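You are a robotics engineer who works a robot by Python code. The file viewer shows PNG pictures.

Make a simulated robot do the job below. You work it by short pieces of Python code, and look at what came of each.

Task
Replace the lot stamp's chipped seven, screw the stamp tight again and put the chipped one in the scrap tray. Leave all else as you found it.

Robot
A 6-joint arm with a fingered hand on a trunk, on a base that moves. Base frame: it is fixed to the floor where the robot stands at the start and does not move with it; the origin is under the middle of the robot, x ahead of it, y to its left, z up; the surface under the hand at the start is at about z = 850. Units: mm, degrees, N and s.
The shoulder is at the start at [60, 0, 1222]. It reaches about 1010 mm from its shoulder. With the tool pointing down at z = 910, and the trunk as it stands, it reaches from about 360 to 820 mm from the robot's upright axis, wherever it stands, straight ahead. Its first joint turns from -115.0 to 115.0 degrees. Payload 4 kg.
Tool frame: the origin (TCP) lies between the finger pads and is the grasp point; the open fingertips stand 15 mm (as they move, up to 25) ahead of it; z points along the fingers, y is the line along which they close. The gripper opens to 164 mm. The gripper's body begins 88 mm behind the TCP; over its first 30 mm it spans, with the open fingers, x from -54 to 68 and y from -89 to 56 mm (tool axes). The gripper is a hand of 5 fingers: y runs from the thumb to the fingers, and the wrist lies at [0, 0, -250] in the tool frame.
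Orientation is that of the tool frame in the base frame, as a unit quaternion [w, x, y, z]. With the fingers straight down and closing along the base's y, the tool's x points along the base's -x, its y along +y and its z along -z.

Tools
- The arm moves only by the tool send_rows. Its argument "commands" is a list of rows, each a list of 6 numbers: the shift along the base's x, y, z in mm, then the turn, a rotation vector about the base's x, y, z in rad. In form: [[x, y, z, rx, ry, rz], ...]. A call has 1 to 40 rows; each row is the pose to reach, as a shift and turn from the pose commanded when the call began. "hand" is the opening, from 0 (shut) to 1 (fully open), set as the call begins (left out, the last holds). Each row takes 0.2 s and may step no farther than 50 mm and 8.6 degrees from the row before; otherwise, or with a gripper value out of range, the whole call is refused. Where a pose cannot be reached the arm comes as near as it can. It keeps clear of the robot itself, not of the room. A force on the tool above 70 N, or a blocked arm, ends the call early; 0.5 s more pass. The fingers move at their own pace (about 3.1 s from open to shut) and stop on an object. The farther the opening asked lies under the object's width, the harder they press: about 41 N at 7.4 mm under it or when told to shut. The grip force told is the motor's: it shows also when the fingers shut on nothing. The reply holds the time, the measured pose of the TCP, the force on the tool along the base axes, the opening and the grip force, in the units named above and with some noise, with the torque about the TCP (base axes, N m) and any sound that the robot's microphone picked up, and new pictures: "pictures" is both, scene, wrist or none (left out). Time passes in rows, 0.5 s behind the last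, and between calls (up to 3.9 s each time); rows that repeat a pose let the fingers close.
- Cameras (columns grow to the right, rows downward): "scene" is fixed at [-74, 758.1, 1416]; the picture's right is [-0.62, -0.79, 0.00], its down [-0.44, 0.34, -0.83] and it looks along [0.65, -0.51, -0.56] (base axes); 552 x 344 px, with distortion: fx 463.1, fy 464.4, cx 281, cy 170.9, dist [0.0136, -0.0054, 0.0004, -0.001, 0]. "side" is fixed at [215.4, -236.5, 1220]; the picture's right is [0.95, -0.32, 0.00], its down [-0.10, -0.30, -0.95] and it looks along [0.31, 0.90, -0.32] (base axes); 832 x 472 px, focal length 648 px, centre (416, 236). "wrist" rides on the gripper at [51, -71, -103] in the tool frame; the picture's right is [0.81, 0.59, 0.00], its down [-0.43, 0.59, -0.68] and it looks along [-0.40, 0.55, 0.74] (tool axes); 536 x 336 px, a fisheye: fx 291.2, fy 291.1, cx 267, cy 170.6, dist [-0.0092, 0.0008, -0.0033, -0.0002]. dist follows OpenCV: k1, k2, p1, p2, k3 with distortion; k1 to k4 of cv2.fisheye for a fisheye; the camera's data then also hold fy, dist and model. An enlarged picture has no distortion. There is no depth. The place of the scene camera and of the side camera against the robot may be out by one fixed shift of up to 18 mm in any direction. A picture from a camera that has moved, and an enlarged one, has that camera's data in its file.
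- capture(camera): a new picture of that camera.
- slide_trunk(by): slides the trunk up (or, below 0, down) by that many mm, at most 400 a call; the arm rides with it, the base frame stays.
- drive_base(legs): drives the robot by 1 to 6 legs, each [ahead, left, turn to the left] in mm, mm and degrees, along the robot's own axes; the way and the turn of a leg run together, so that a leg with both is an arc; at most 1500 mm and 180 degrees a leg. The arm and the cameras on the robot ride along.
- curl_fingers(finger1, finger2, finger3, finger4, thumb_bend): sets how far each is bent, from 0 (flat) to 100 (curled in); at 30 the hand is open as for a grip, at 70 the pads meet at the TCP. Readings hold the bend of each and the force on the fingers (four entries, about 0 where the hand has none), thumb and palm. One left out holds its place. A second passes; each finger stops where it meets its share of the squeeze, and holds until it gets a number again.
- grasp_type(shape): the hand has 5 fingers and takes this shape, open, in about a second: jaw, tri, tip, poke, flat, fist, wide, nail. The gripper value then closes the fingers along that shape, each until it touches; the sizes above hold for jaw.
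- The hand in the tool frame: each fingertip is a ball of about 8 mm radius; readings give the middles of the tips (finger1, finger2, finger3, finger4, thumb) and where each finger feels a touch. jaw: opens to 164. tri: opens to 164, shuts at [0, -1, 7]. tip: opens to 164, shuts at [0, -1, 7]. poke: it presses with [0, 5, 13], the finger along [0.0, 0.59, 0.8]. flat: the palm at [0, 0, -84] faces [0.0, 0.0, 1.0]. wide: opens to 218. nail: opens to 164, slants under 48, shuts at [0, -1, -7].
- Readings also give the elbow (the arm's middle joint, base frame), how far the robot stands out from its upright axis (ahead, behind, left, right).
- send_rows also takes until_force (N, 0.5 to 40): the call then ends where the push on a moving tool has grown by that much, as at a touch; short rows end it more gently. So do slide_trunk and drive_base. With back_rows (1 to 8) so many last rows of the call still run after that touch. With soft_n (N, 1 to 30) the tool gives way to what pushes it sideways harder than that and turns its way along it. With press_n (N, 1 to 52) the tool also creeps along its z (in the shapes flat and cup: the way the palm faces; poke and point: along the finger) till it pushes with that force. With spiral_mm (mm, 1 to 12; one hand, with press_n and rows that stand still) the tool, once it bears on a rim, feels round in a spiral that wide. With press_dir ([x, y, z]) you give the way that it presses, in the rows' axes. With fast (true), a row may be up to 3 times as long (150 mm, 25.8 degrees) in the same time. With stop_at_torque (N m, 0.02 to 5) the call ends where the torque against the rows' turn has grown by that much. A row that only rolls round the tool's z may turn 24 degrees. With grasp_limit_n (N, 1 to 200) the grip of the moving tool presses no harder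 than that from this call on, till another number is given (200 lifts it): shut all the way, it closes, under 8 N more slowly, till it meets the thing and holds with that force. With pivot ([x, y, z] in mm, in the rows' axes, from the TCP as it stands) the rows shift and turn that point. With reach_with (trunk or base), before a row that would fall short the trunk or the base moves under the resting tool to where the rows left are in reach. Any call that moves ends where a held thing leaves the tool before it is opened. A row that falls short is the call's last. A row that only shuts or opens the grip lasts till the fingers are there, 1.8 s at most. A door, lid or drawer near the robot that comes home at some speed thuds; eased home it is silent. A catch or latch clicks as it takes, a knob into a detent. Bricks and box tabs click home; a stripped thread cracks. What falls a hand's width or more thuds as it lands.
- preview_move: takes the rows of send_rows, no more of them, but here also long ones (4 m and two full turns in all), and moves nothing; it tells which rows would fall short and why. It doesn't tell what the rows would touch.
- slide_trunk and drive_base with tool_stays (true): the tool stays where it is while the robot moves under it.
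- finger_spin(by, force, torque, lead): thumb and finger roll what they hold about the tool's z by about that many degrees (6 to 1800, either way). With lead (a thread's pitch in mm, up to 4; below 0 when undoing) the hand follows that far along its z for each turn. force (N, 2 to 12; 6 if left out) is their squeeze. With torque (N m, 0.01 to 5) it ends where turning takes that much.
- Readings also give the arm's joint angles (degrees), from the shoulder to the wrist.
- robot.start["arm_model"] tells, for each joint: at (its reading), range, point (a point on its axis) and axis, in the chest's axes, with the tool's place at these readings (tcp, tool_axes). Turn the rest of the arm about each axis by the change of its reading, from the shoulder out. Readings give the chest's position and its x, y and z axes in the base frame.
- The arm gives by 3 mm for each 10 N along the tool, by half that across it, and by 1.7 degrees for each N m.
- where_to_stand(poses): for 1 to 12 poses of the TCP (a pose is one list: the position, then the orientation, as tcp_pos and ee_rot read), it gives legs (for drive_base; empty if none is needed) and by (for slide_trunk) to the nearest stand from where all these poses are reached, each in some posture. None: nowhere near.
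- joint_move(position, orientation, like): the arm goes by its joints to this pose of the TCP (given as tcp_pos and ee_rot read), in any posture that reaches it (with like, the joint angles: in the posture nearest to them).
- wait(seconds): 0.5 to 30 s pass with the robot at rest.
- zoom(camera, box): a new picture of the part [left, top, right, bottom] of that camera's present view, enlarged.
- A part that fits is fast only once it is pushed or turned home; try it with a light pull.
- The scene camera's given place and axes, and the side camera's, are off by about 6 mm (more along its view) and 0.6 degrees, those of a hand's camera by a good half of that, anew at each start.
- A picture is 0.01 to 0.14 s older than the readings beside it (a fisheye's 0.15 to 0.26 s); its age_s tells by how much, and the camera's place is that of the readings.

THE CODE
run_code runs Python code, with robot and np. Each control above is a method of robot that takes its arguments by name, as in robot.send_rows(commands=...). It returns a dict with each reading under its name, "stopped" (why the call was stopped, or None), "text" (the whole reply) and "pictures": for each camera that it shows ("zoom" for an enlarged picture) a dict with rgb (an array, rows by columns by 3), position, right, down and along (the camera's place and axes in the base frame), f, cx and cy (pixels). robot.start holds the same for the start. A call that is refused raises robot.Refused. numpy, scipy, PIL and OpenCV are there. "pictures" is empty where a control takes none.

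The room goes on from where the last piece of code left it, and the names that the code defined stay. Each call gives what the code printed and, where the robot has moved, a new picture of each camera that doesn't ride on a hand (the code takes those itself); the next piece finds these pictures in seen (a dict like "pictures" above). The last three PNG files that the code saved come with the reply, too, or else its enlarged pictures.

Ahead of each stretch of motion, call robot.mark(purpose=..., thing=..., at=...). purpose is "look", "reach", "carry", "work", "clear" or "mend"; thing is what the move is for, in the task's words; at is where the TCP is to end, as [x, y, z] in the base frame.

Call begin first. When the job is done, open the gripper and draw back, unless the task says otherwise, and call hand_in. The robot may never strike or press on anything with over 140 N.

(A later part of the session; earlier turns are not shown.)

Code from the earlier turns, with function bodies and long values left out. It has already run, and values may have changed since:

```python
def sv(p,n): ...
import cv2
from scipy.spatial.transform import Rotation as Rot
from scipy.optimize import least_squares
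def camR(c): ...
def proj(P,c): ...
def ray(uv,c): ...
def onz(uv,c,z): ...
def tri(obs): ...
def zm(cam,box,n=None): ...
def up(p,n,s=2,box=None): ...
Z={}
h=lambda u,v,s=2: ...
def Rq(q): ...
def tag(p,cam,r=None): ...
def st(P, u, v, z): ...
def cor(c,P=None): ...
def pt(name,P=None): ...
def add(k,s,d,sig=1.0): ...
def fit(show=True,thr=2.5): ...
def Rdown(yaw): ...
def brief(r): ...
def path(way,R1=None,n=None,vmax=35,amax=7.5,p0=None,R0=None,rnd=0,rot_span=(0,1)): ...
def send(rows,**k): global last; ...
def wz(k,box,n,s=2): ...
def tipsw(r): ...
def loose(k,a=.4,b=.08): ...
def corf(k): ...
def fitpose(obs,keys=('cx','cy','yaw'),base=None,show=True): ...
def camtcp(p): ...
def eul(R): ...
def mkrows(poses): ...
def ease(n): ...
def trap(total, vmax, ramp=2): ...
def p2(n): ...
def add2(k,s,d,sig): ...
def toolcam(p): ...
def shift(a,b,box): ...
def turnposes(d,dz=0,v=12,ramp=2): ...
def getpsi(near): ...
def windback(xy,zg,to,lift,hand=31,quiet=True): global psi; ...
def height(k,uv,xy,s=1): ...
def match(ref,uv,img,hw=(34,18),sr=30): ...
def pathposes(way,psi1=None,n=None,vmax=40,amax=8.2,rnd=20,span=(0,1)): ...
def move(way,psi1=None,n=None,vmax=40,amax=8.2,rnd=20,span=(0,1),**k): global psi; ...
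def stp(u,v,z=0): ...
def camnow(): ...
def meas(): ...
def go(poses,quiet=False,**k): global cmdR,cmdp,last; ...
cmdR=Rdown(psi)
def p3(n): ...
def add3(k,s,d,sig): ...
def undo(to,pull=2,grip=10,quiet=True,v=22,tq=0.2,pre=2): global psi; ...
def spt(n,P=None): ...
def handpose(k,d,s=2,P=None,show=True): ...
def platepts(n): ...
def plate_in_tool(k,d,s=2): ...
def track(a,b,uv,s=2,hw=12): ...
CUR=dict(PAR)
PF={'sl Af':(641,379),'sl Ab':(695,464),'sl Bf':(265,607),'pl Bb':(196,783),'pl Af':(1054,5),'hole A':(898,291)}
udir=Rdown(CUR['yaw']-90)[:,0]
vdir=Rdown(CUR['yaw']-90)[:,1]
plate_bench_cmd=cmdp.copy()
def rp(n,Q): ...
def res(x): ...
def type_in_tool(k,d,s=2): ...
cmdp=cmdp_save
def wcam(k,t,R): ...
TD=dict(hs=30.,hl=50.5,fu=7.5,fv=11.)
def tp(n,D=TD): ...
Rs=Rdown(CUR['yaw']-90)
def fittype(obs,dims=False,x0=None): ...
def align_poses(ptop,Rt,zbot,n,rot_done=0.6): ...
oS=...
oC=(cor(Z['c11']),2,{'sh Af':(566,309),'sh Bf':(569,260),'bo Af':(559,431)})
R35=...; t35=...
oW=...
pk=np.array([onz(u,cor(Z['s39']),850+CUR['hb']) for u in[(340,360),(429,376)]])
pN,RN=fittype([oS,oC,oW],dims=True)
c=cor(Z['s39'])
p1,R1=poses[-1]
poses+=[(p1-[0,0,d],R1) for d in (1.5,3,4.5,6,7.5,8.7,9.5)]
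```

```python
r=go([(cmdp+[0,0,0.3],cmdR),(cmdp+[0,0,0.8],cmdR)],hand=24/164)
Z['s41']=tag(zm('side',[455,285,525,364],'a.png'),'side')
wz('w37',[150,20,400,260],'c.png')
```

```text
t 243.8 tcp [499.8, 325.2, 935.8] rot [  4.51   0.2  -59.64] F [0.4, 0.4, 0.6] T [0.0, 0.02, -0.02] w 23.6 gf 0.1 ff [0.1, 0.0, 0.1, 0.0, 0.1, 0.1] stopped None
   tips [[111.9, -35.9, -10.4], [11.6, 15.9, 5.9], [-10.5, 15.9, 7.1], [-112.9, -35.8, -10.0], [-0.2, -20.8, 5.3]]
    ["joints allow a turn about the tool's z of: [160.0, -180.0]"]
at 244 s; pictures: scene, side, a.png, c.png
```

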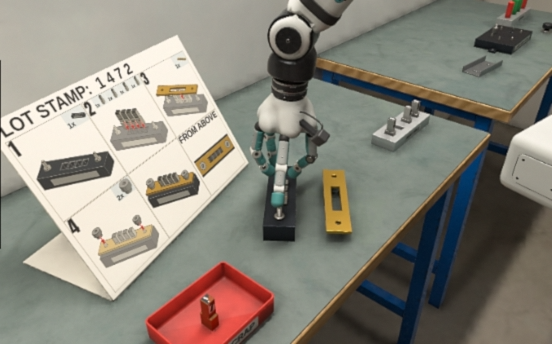

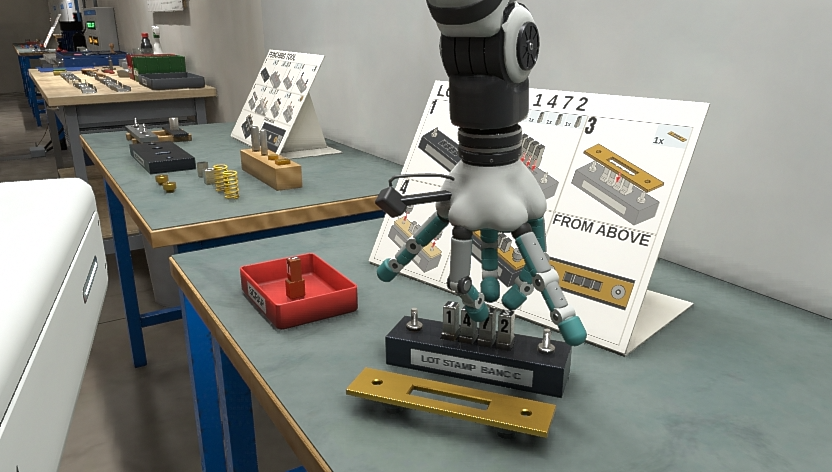

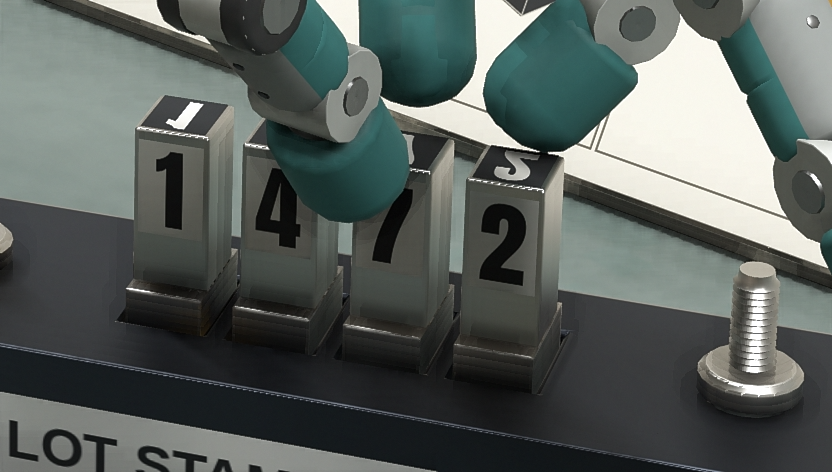

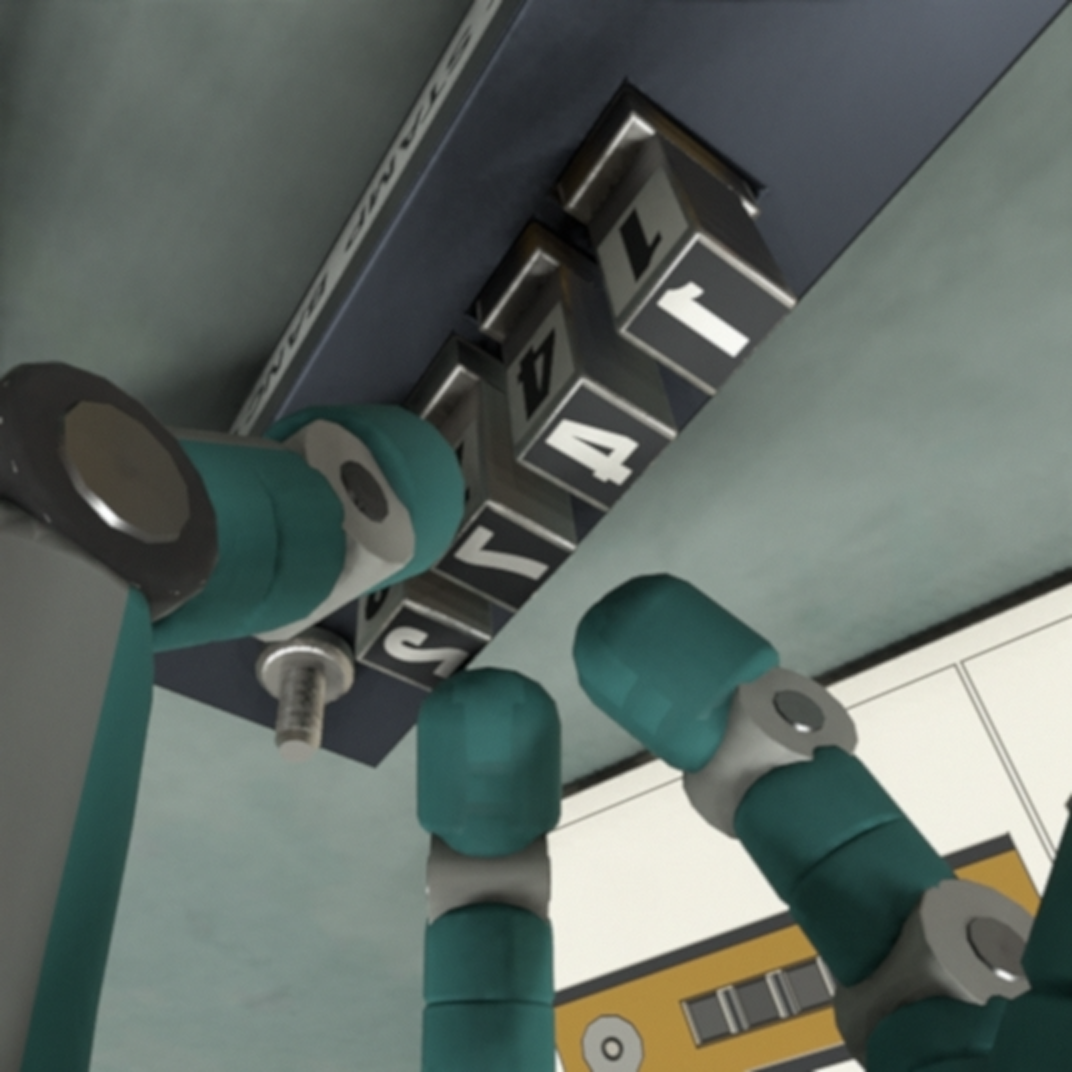

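```python
Z['c12']=tag(zm('scene',[295,160,387,240]),'scene')
B=dict(CUR); B.update(cx=425.6,cy=254.4,zp=25.7)
B=fitpose([('s32',1,{'pl Af':(23,185),'pl Bf':(784,348),'pl Bb':(816,245),'pl Ab':(97,102),'sl Af':(251,203),'sl Bf':(554,266),'sl Bb':(574,226),'sl Ab':(275,166)})],keys=('cx','cy','yaw'),base=B)
GP=st(B,0,2.3,B['zp'])
robot.mark(purpose='reach',thing='plate',at=[float(GP[0]),float(GP[1]),float(GP[2]+1.8)])
poses=pathposes([cmdp+[0,0,18],np.r_[GP[:2],945],np.r_[GP[:2],897]],psi1=B['yaw']-90,n=11,rnd=25,span=(.1,.8))
r=go(poses+[poses[-1]],hand=62/164); psi=B['yaw']-90
wz('w38',[120,20,440,300],'a.png')
Z['s42']=tag(zm('side',[420,280,559,359],'b.png'),'side')
```

```text
{'cx': 424.97, 'cy': 252.68, 'yaw': 49.89} rms px 0.67
t 246.3 tcp [426.4, 256.6, 896.3] rot [  0.03   0.25 -39.99] F [0.1, 0.6, 0.4] T [-0.03, -0.02, -0.01] w 61.9 gf 0.0 ff [0.0, 0.0, 0.0, 0.0, 0.0, 0.1] stopped None
   tips [[112.8, -35.3, -11.5], [22.3, 30.6, 6.1], [-22.6, 32.2, 6.9], [-113.2, -36.7, -10.6], [-0.2, -38.8, 6.0]]
    ["joints allow a turn about the tool's z of: [180.0, -150.0]"]
at 246 s; pictures: scene, side, a.png, b.png
```

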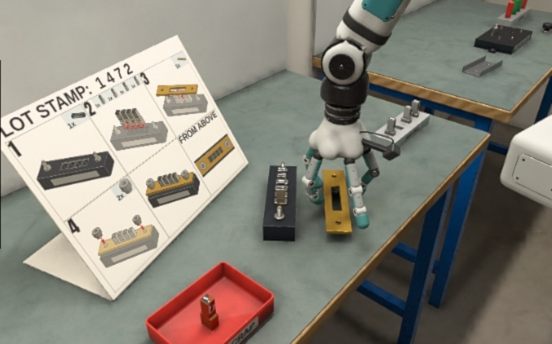

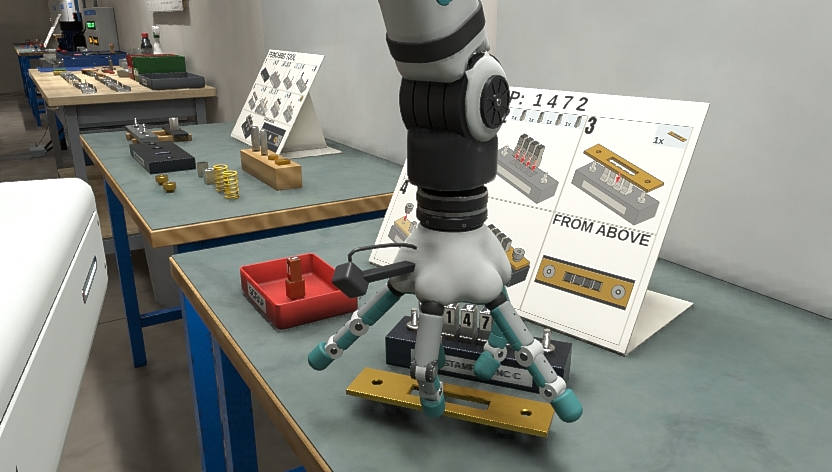

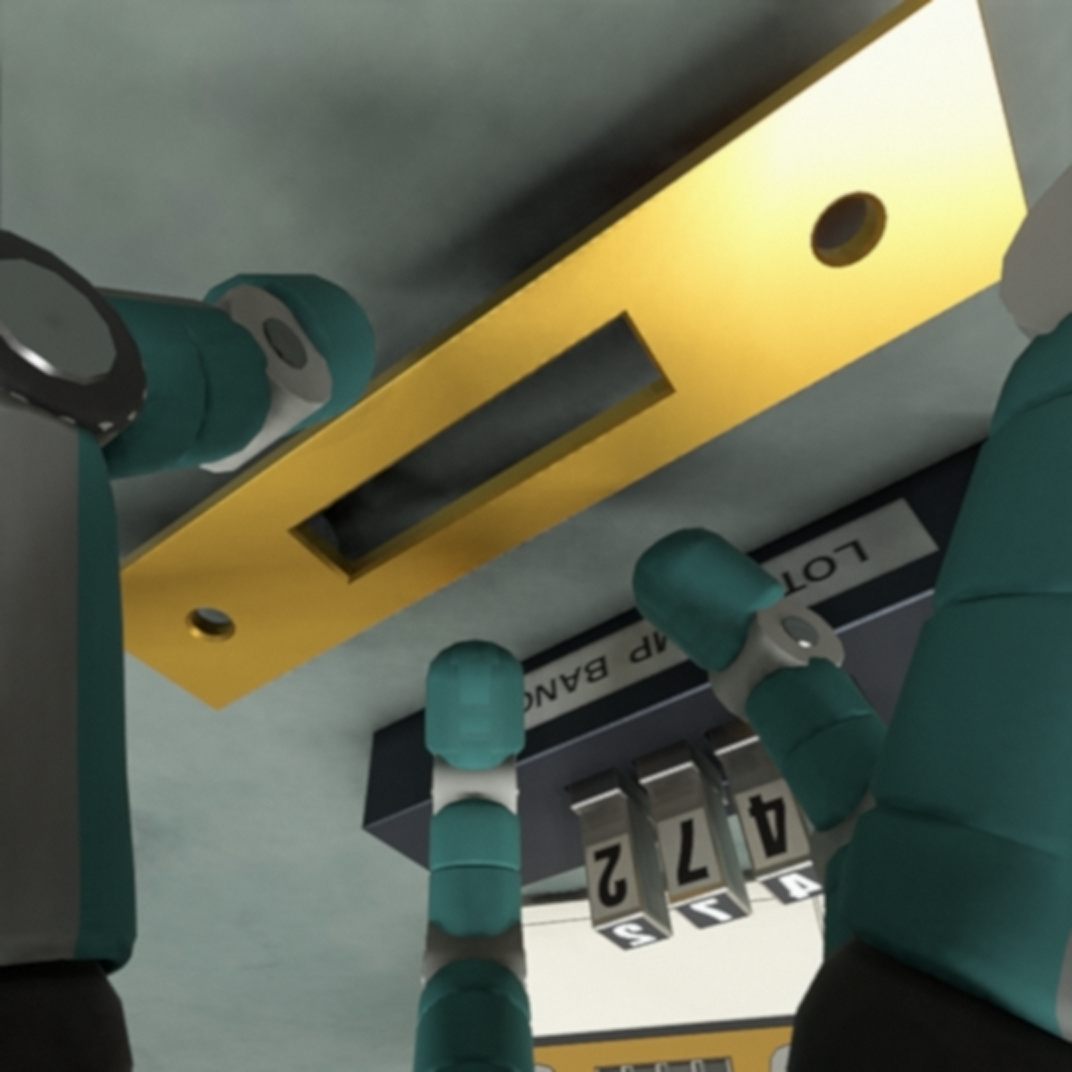

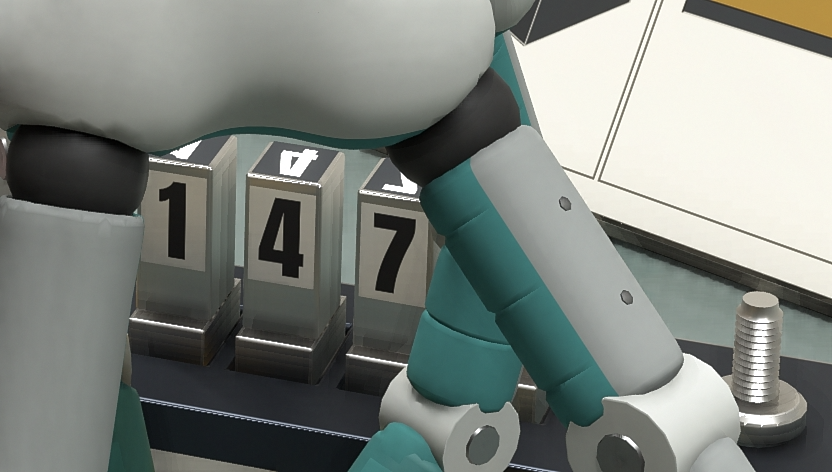

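```python
x=plate_in_tool('w38',{'sl Af':(626,310),'sl Ab':(677,391),'sl Bf':(289,529),'sl Bb':(351,583),'pl Bb':(217,711),'hole A':(849,229),'hole B':(212,624)})
tgt=cmdp+cmdR@(x[:3]-np.array([0,-2.3,1.7])); print(tgt,plate_bench_cmd)
poses=[(cmdp+(tgt-cmdp)*np.array([min(1,2*s),min(1,2*s),s]),Rdown(psi-x[5])) for s in ease(4)]
r=go(poses); psi=psi-x[5]
assert not r['stopped'] and np.linalg.norm(r['wrist_force'])<3
r=go([(cmdp.copy(),cmdR)]*5,hand=30/164,grasp_limit_n=14)
wz('w39',[120,20,440,300],'a.png')
```

```text
plate in tool [ 0.79 -2.25 22.96 -0.52 -0.55  0.23] rms 0.25
[425.88 254.98 875.74] [426.23 255.96 879.73]
t 247.4 tcp [424.0, 256.8, 875.6] rot [  0.03   0.25 -39.99] F [0.1, 0.2, 0.1] T [0.02, 0.0, 0.03] w 61.9 gf 0.1 ff [0.1, 0.0, 0.1, 0.0, 0.0, 0.0] stopped None
   tips [[112.8, -35.3, -11.5], [22.3, 30.6, 6.1], [-22.6, 32.2, 6.9], [-113.2, -36.7, -10.6], [-0.2, -38.8, 6.0]]
    ["joints allow a turn about the tool's z of: [180.0, -150.0]"]
t 250.3 tcp [424.4, 257.1, 875.8] rot [  0.03   0.25 -39.99] F [0.1, 0.8, -0.6] T [-0.03, 0.02, 0.03] w 27.6 gf 2.1 ff [0.0, 0.6, 0.4, 0.0, 0.0, 0.0] stopped None
   tips [[91.1, -29.8, 4.2], [10.9, 15.1, 5.4], [-10.5, 14.2, 5.1], [-90.8, -30.8, 3.9], [0.2, -15.7, 4.1]]
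    ['mean force: [0.02, 0.01, 0.05]', 'touch: [-, [25.3, 27.6, -25.7], [-24.4, 27.2, -25.3], -, -]', "joints allow a turn about the tool's z of: [180.0, -150.0]"]
at 250 s; pictures: scene, side, a.png
```

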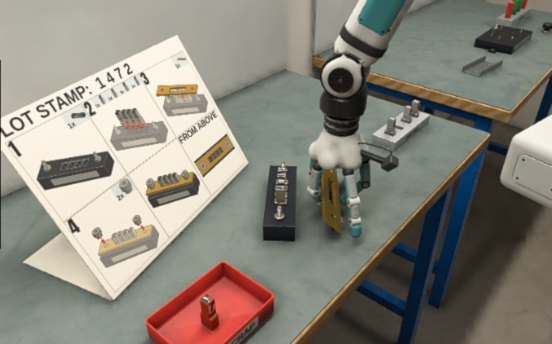

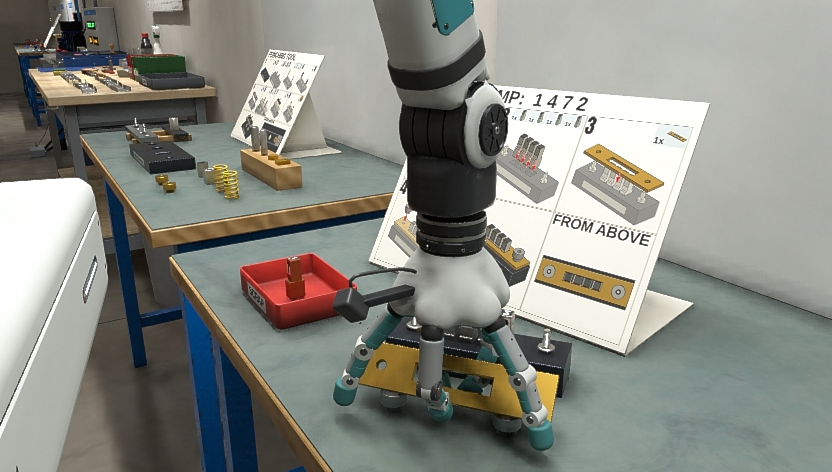

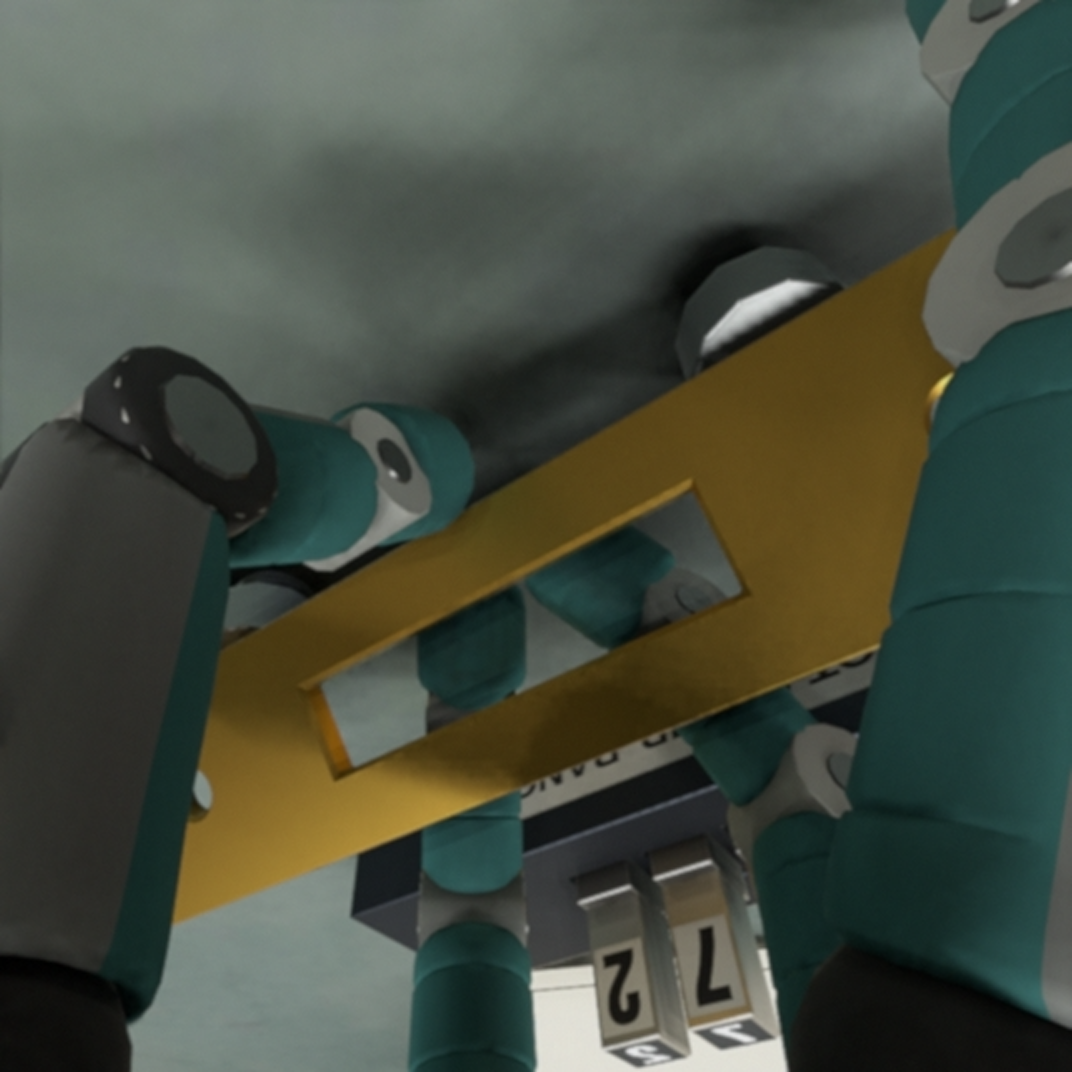

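```python
Z['s43']=tag(zm('side',[340,330,570,460],'b.png'),'side')
Z['c13']=tag(zm('scene',[290,160,382,245]),'scene'); up(Z['c13'],'c.png')
tc=toolcam(Z['w39'])
d={'sl Af':(693,479),'sl Ab':(751,596),'sl Bf':(299,688),'sl Bb':(336,780)}
X=np.array([platepts(n) for n in d]); U=np.array([h(*uv) for uv in d.values()])
o=least_squares(lambda x:(proj(X@Rot.from_rotvec(np.radians(x[3:])).as_matrix().T+x[:3],tc)-U).ravel(),[0,8,-12,-45,0,0.]); print(o.x,o.fun)
Rp=Rot.from_rotvec(np.radians(o.x[3:])).as_matrix()
for y in(-21.7,21.7):
    for z in(0,5.57): print(y,z,o.x[:3]+Rp@[0,y,z])
```

```text
[ -0.51   6.69 -16.7  -46.39  -0.13   0.36] [-0.3   0.24  0.22 -0.14 -0.12 -0.75  0.21  0.61]
-21.7 0 [-0.4  -8.28 -0.99]
-21.7 5.57 [-0.43 -4.25  2.86]
21.7 0 [ -0.61  21.65 -32.41]
21.7 5.57 [ -0.64  25.69 -28.57]
at 250 s; pictures: b.png, c.png
```

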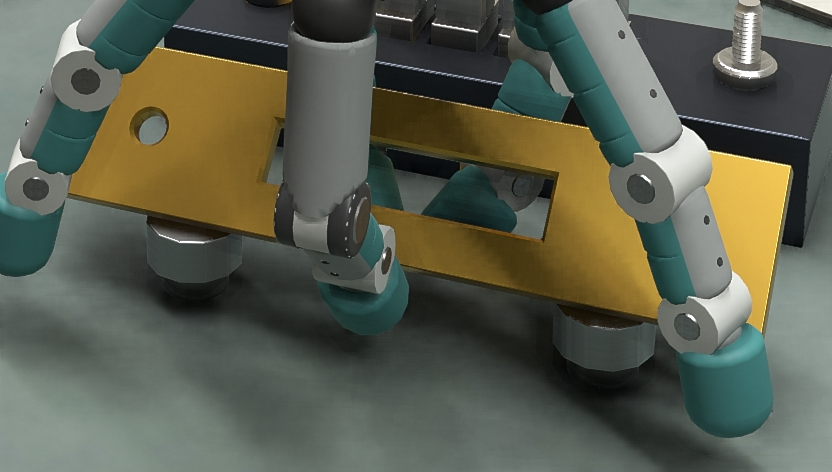

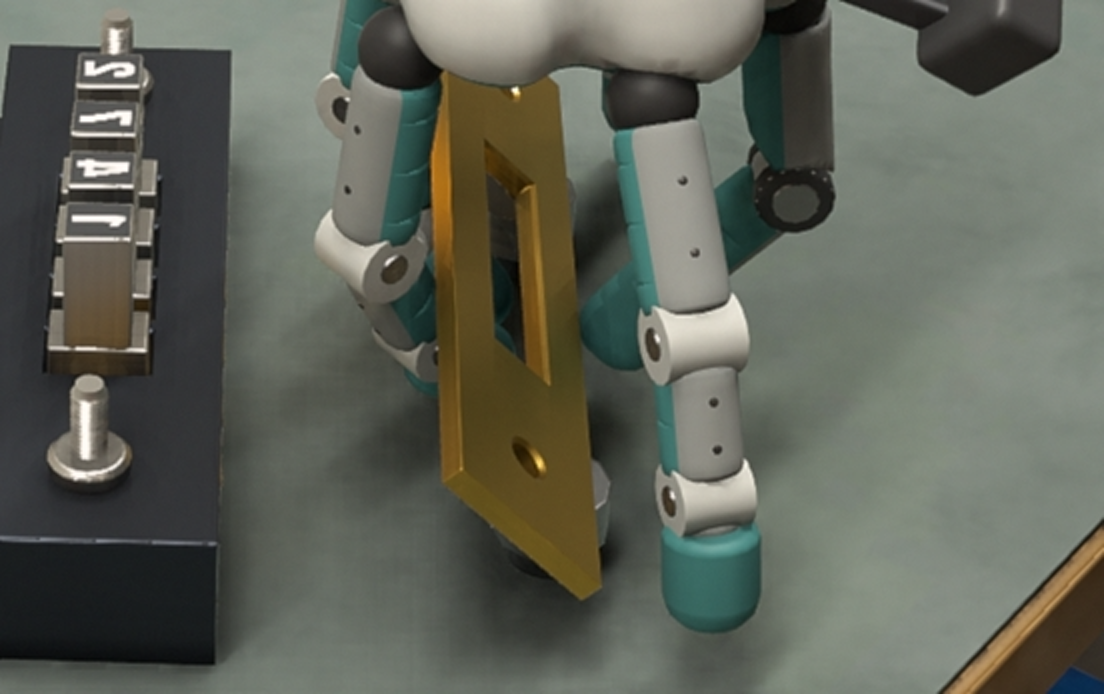

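```python
robot.mark(purpose='mend',thing='lay the plate flat on the nuts again',at=[float(x) for x in cmdp+9*vdir])
mend0=cmdp.copy()
r=go([(mend0+s*9*vdir,cmdR) for s in (0.08,0.25,0.5,0.75,0.93,1,1)],hand=58/164)
wz('w40',[120,20,440,300],'a.png')
Z['s44']=tag(zm('side',[340,330,570,460],'b.png'),'side')
Z['c14']=tag(zm('scene',[290,160,382,245]),'scene'); up(Z['c14'],'c.png')
```

```text
t 253.6 tcp [432.0, 263.0, 875.3] rot [  0.03   0.25 -39.99] F [0.8, -0.2, 0.2] T [0.0, -0.01, 0.04] w 58.2 gf 0.2 ff [0.1, 0.0, 0.0, 0.0, 0.0, 0.1] stopped None
   tips [[112.2, -35.7, -11.4], [20.3, 29.7, 5.5], [-22.1, 30.5, 5.6], [-111.1, -35.6, -9.2], [0.3, -37.0, 7.0]]
    ["joints allow a turn about the tool's z of: [180.0, -150.0]"]
at 254 s; pictures: scene, side, a.png, b.png, c.png
```

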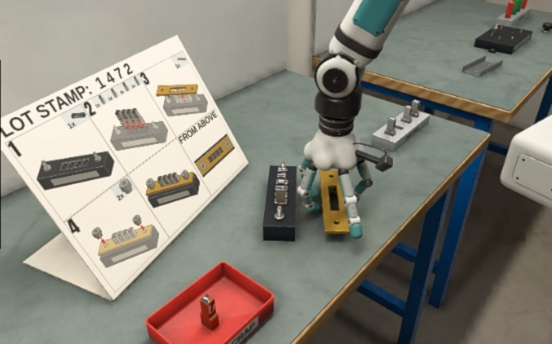

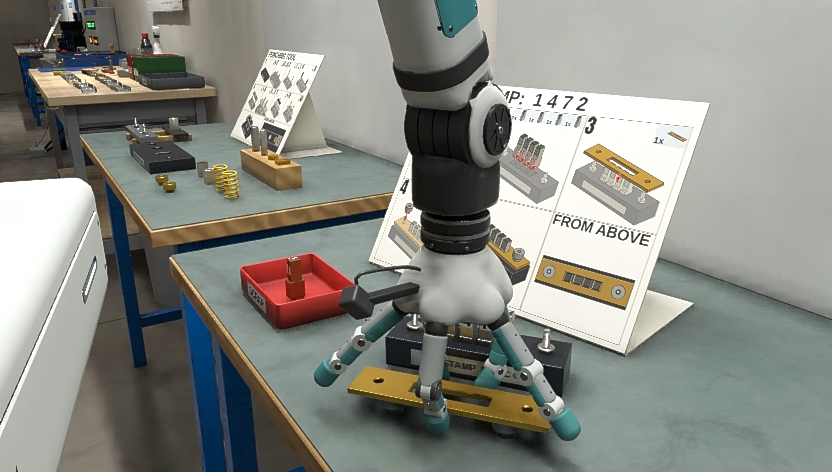

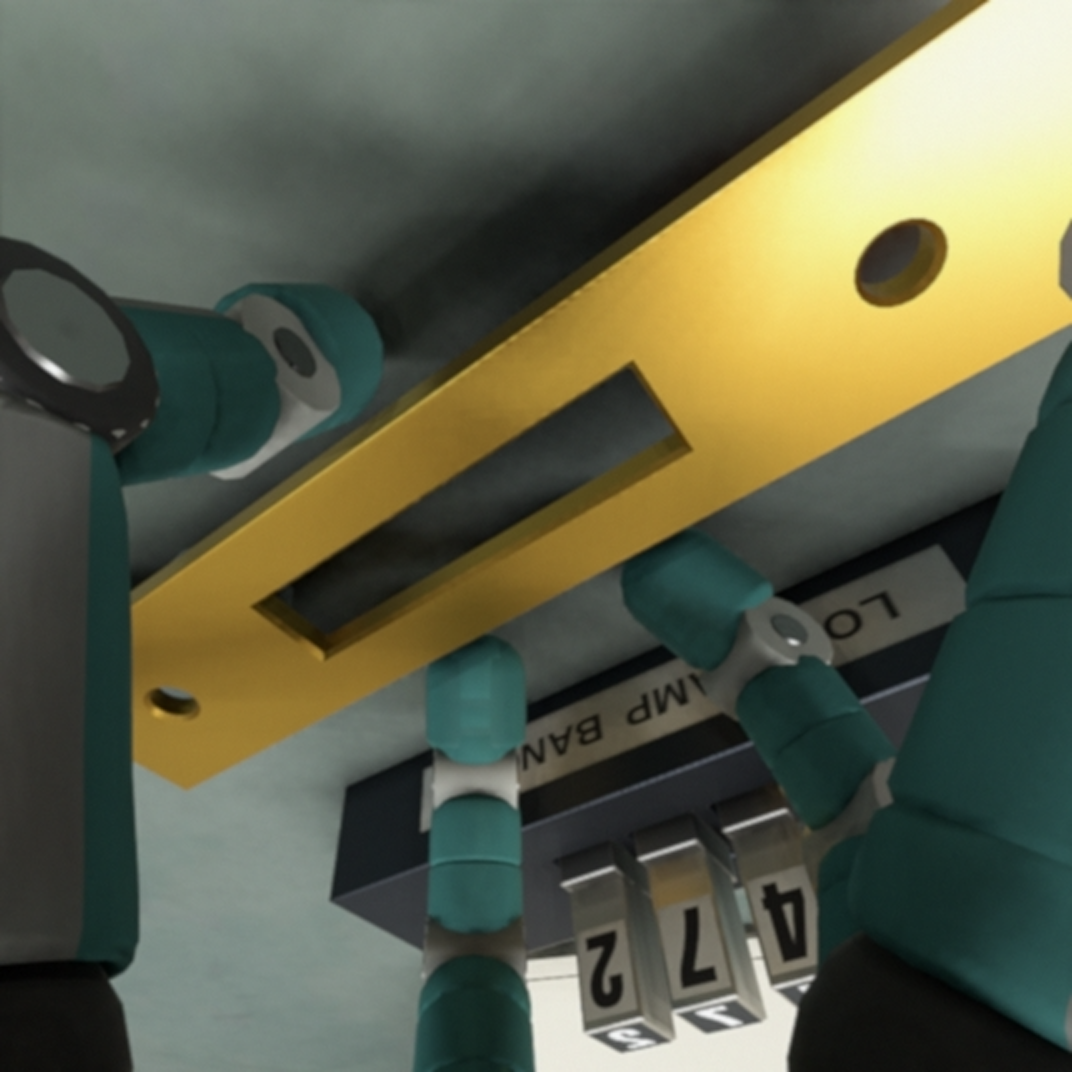

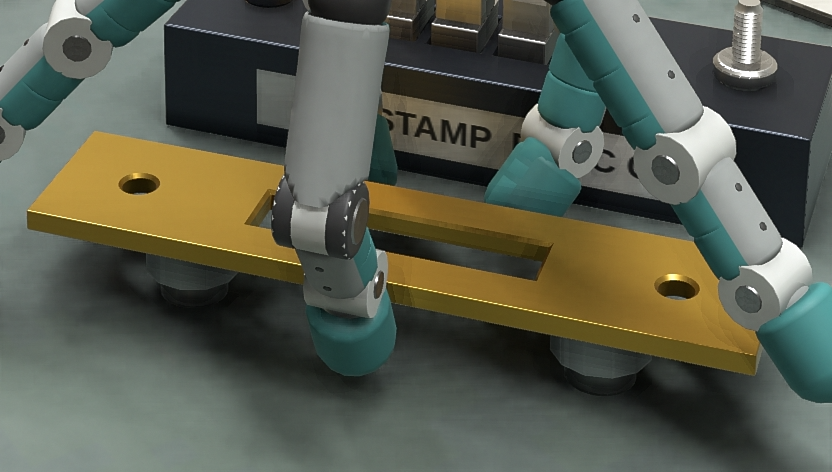

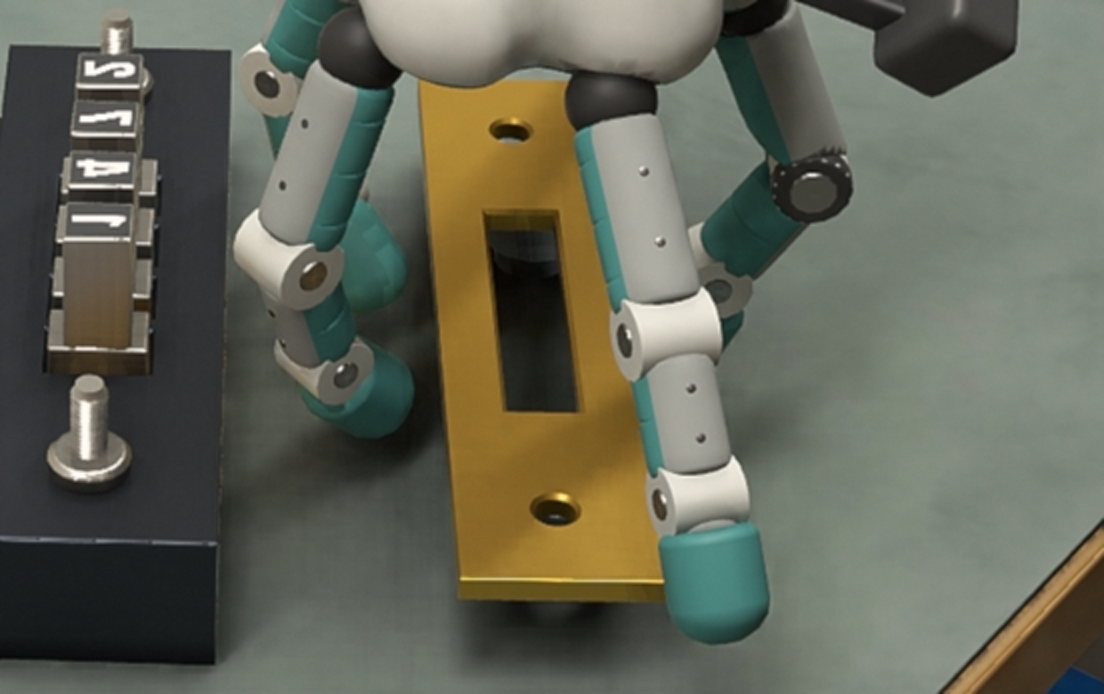

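```python
x=plate_in_tool('w40',{'sl Af':(634,360),'sl Ab':(694,450),'sl Bf':(250,606),'sl Bb':(325,661),'pl Bb':(187,791),'hole A':(901,262),'hole B':(174,703)})
B=fitpose([('s44',1,{'pl Af':(27,211),'pl Bf':(756,356),'pl Ab':(95,131),'sl Af':(245,224),'sl Bf':(537,281),'sl Bb':(554,243)}),('c14',2,{'pl Ab':(460,578),'sl Ab':(505,411),'sl Af':(583,412),'sl Bb':(483,210),'sl Bf':(560,210)})],keys=('cx','cy','yaw','zp'),base=B)
print(meas(),cmdp)
x27=plate_in_tool('w27',{'sl Af':(638,370),'sl Ab':(694,455),'sl Bf':(263,599),'sl Bb':(332,654),'pl Bb':(193,779),'hole A':(894,282),'hole B':(185,692)})
x25=plate_in_tool('w25',PF)
```

```text
plate in tool [ 0.51 -5.77 -1.28 -0.27 -0.4  -0.98] rms 0.57
{'cx': 427.99, 'cy': 256.39, 'yaw': 50.97, 'zp': 25.29} rms px 0.63
[432.03 262.12 874.48] [431.66 261.88 875.74]
plate in tool [-0.28 -2.76  2.68 -0.48 -0.1   0.01] rms 0.55
plate in tool [-0.55 -1.74  1.77  0.58 -0.2  -0.03] rms 0.37
at 254 s; pictures: none, as the robot has not moved
```

```python
tgt=cmdp+cmdR@(x[:3]-np.array([0,-2.6,2.9])); psi=psi-x[5]
robot.mark(purpose='reach',thing='plate',at=[float(v) for v in tgt])
r=go([(cmdp+(tgt-cmdp)*s,Rdown(psi)) for s in (0.5,1,1)])
wz('w41',[120,20,440,300],'a.png')
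def refine(k,guess,s=2):
    g=cv2.cvtColor(Z[k]['rgb'],cv2.COLOR_RGB2GRAY); out={}
    for n,uv in guess.items():
        p=np.array([[h(*uv,s)]],np.float32); cv2.cornerSubPix(g,p,(4,4),(-1,-1),(3,30,.01)); out[n]=tuple((p[0,0]+.5)*s-.5)
    return out
```

```text
t 254.4 tcp [429.0, 261.0, 879.9] rot [  0.12  -0.32 -39.41] F [0.7, -1.2, 0.4] T [-0.01, 0.01, 0.02] w 58.2 gf 0.1 ff [0.0, 0.0, 0.0, 0.0, 0.0, 0.0] stopped None
   tips [[112.2, -35.7, -11.4], [20.3, 29.7, 5.5], [-22.1, 30.5, 5.6], [-111.1, -35.6, -9.2], [0.3, -37.0, 7.0]]
    ["joints allow a turn about the tool's z of: [190.0, -150.0]"]
at 254 s; pictures: scene, side, a.png
```

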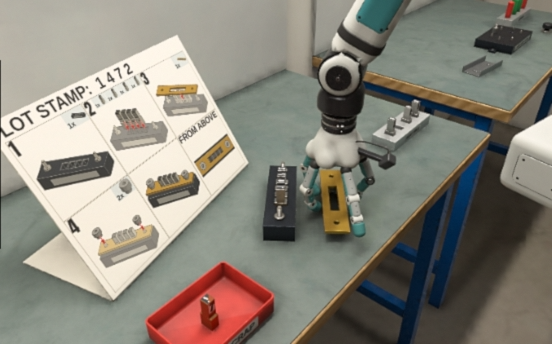

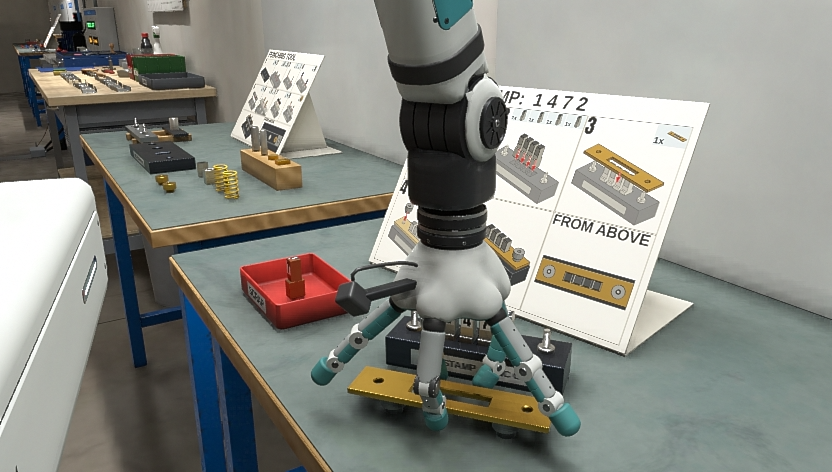

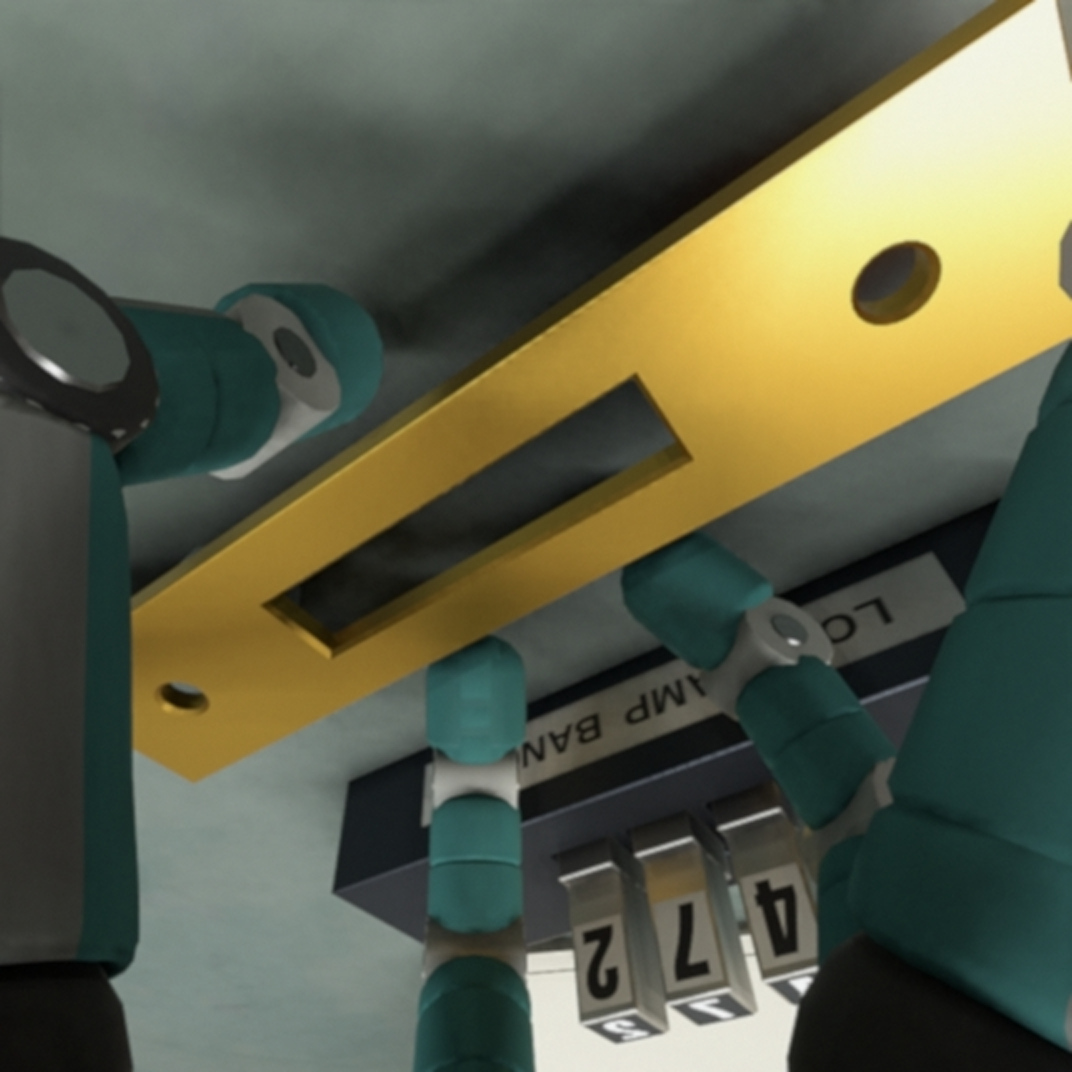

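```python
x=plate_in_tool('w41',{'sl Af':(637,373),'sl Ab':(694,459),'sl Bf':(261,604),'sl Bb':(332,658),'pl Bb':(194,783),'hole A':(896,283),'hole B':(182,698)})
c1=cmdp+[0,0,float(np.clip(2.4-x[2],0,0.9))]
r=go([(c1,cmdR)]*4,hand=34/164,grasp_limit_n=14)
wz('w42',[120,20,440,300],'a.png')
Z['s45']=tag(zm('side',[340,330,570,460],'b.png'),'side')
```

```text
plate in tool [-0.4  -2.97  1.35  0.08  0.01 -0.32] rms 0.37
t 256.3 tcp [429.1, 261.3, 880.1] rot [  0.12  -0.32 -39.37] F [0.1, -1.0, -0.2] T [-0.01, 0.03, 0.03] w 45.6 gf 13.7 ff [1.0, 7.0, 7.8, 0.4, 13.5, 0.1] stopped None
   tips [[96.5, -30.8, 2.0], [16.7, 24.8, 6.5], [-16.7, 24.5, 5.3], [-93.7, -30.7, 3.6], [0.0, -29.3, 5.3]]
    ['mean force: [0.26, 0.05, -0.18]', 'touch: [[93.9, -25.1, 4.8], [17.5, 20.2, 6.2], [-17.3, 19.6, 5.7], [-94.4, -24.5, 5.1], [0.1, -23.6, 6.0]]', "joints allow a turn about the tool's z of: [190.0, -150.0]"]
at 256 s; pictures: scene, side, a.png, b.png
```

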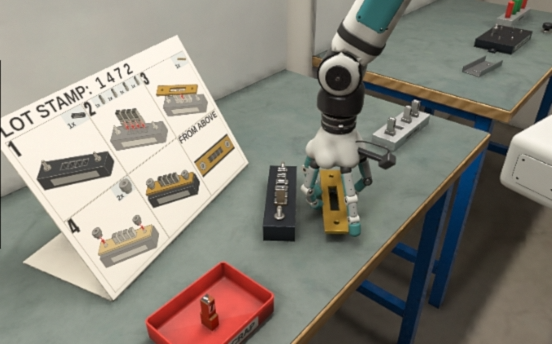

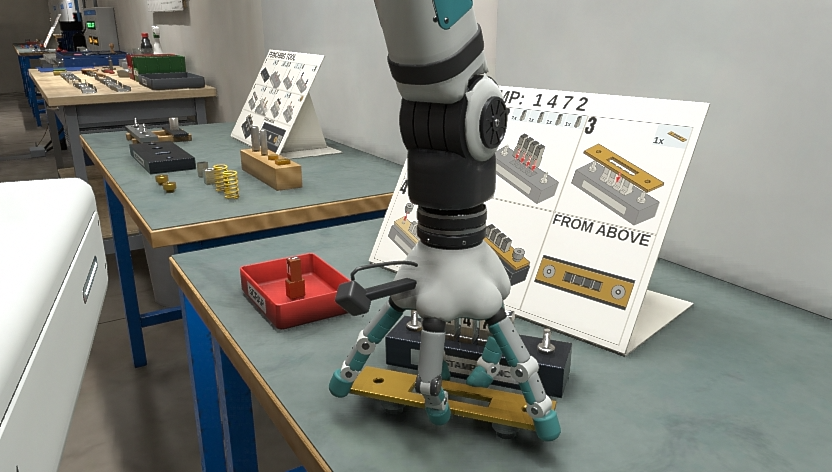

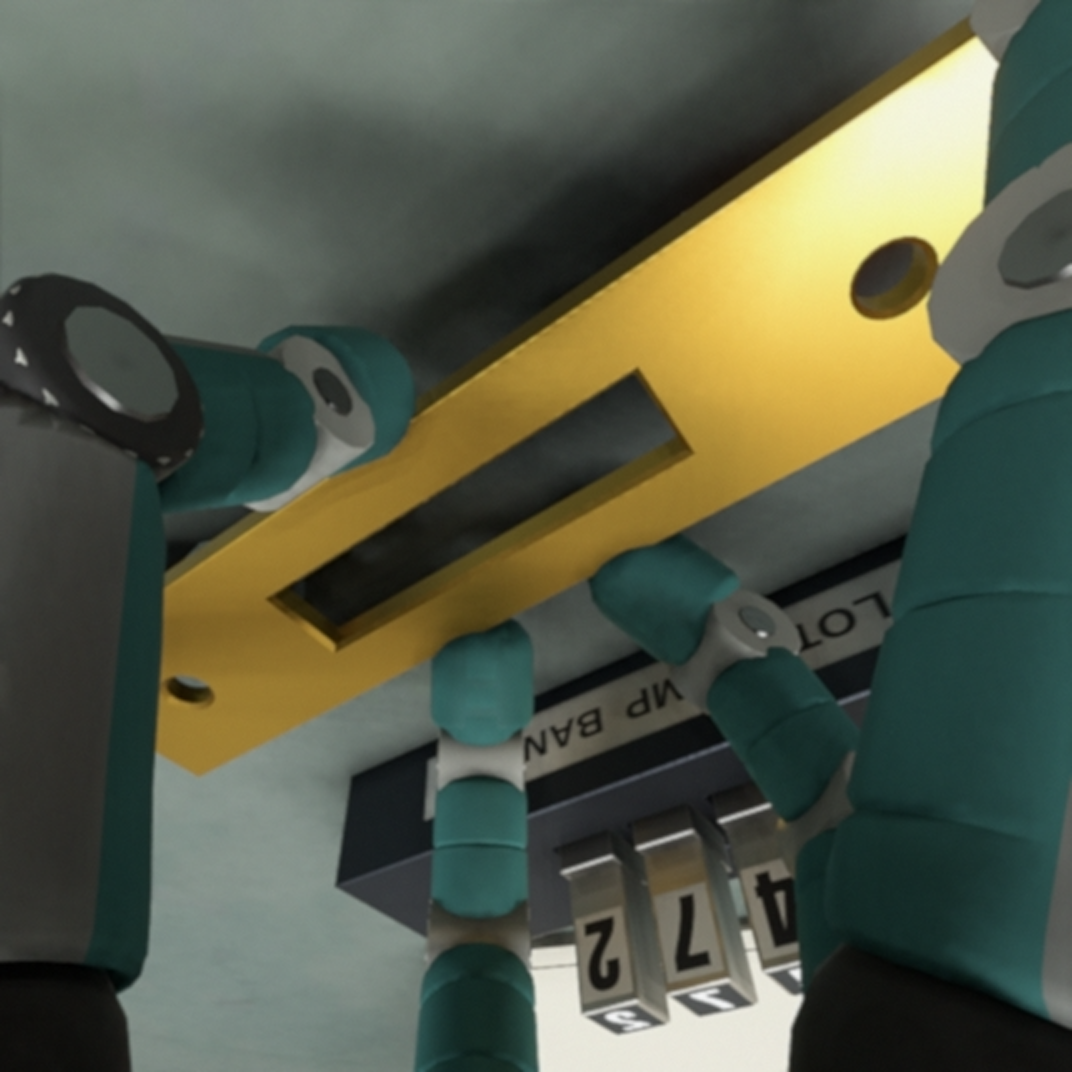

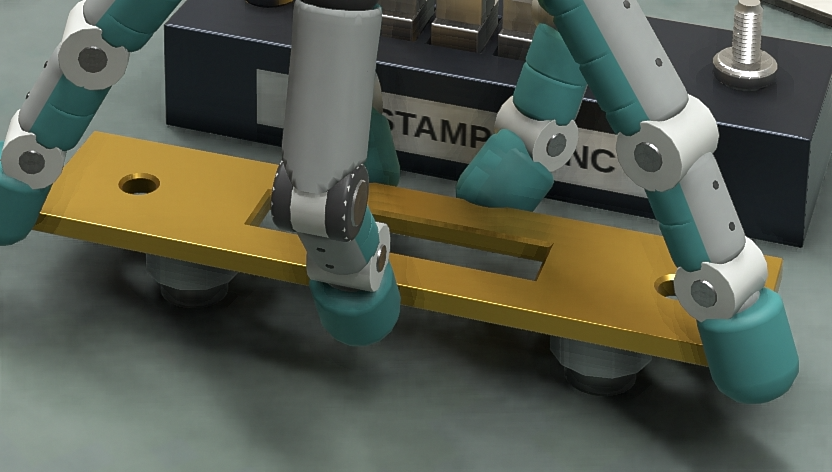

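```python
x=plate_in_tool('w42',{'sl Af':(638,367),'sl Ab':(694,453),'sl Bf':(267,598),'sl Bb':(337,652),'pl Bb':(198,777),'hole A':(895,278),'hole B':(190,690)})
ps=CUR['yaw']-90+x[5]
T=stp(0,0)-Rdown(ps)@np.r_[x[:2],0]
robot.mark(purpose='carry',thing='plate onto the stamp',at=[float(T[0]),float(T[1]),898.5])
poses=pathposes([np.r_[cmdp[:2],954],np.r_[T[:2],954],np.r_[T[:2],934]],psi1=ps,n=14,rnd=22)
r=go(poses+[poses[-1]]); psi=ps
wz('w43',[120,20,440,300],'a.png')
Z['s46']=tag(zm('side',[378,270,578,395],'b.png'),'side')
Z['c15']=tag(zm('scene',[235,150,327,245]),'scene'); up(Z['c15'],'c.png')
```

```text
plate in tool [-0.04 -2.54  3.22 -0.81  0.21 -0.48] rms 0.49
t 259.7 tcp [491.4, 336.4, 931.7] rot [  0.4  -0.1 -40.5] F [0.3, 0.2, -3.7] T [0.01, 0.02, 0.0] w 45.7 gf 13.9 ff [1.5, 8.1, 8.8, 1.5, 13.9, 0.0] stopped None
   tips [[93.4, -30.8, 2.8], [18.2, 24.7, 5.1], [-16.9, 25.1, 6.8], [-89.3, -31.3, 4.7], [0.0, -29.3, 5.3]]
    ['touch: [[93.4, -25.4, 3.6], [18.3, 19.1, 5.7], [-16.7, 19.5, 6.4], [-90.3, -24.9, 5.0], [0.2, -23.8, 6.0]]', "joints allow a turn about the tool's z of: [180.0, -160.0]"]
at 260 s; pictures: scene, side, a.png, b.png, c.png
```

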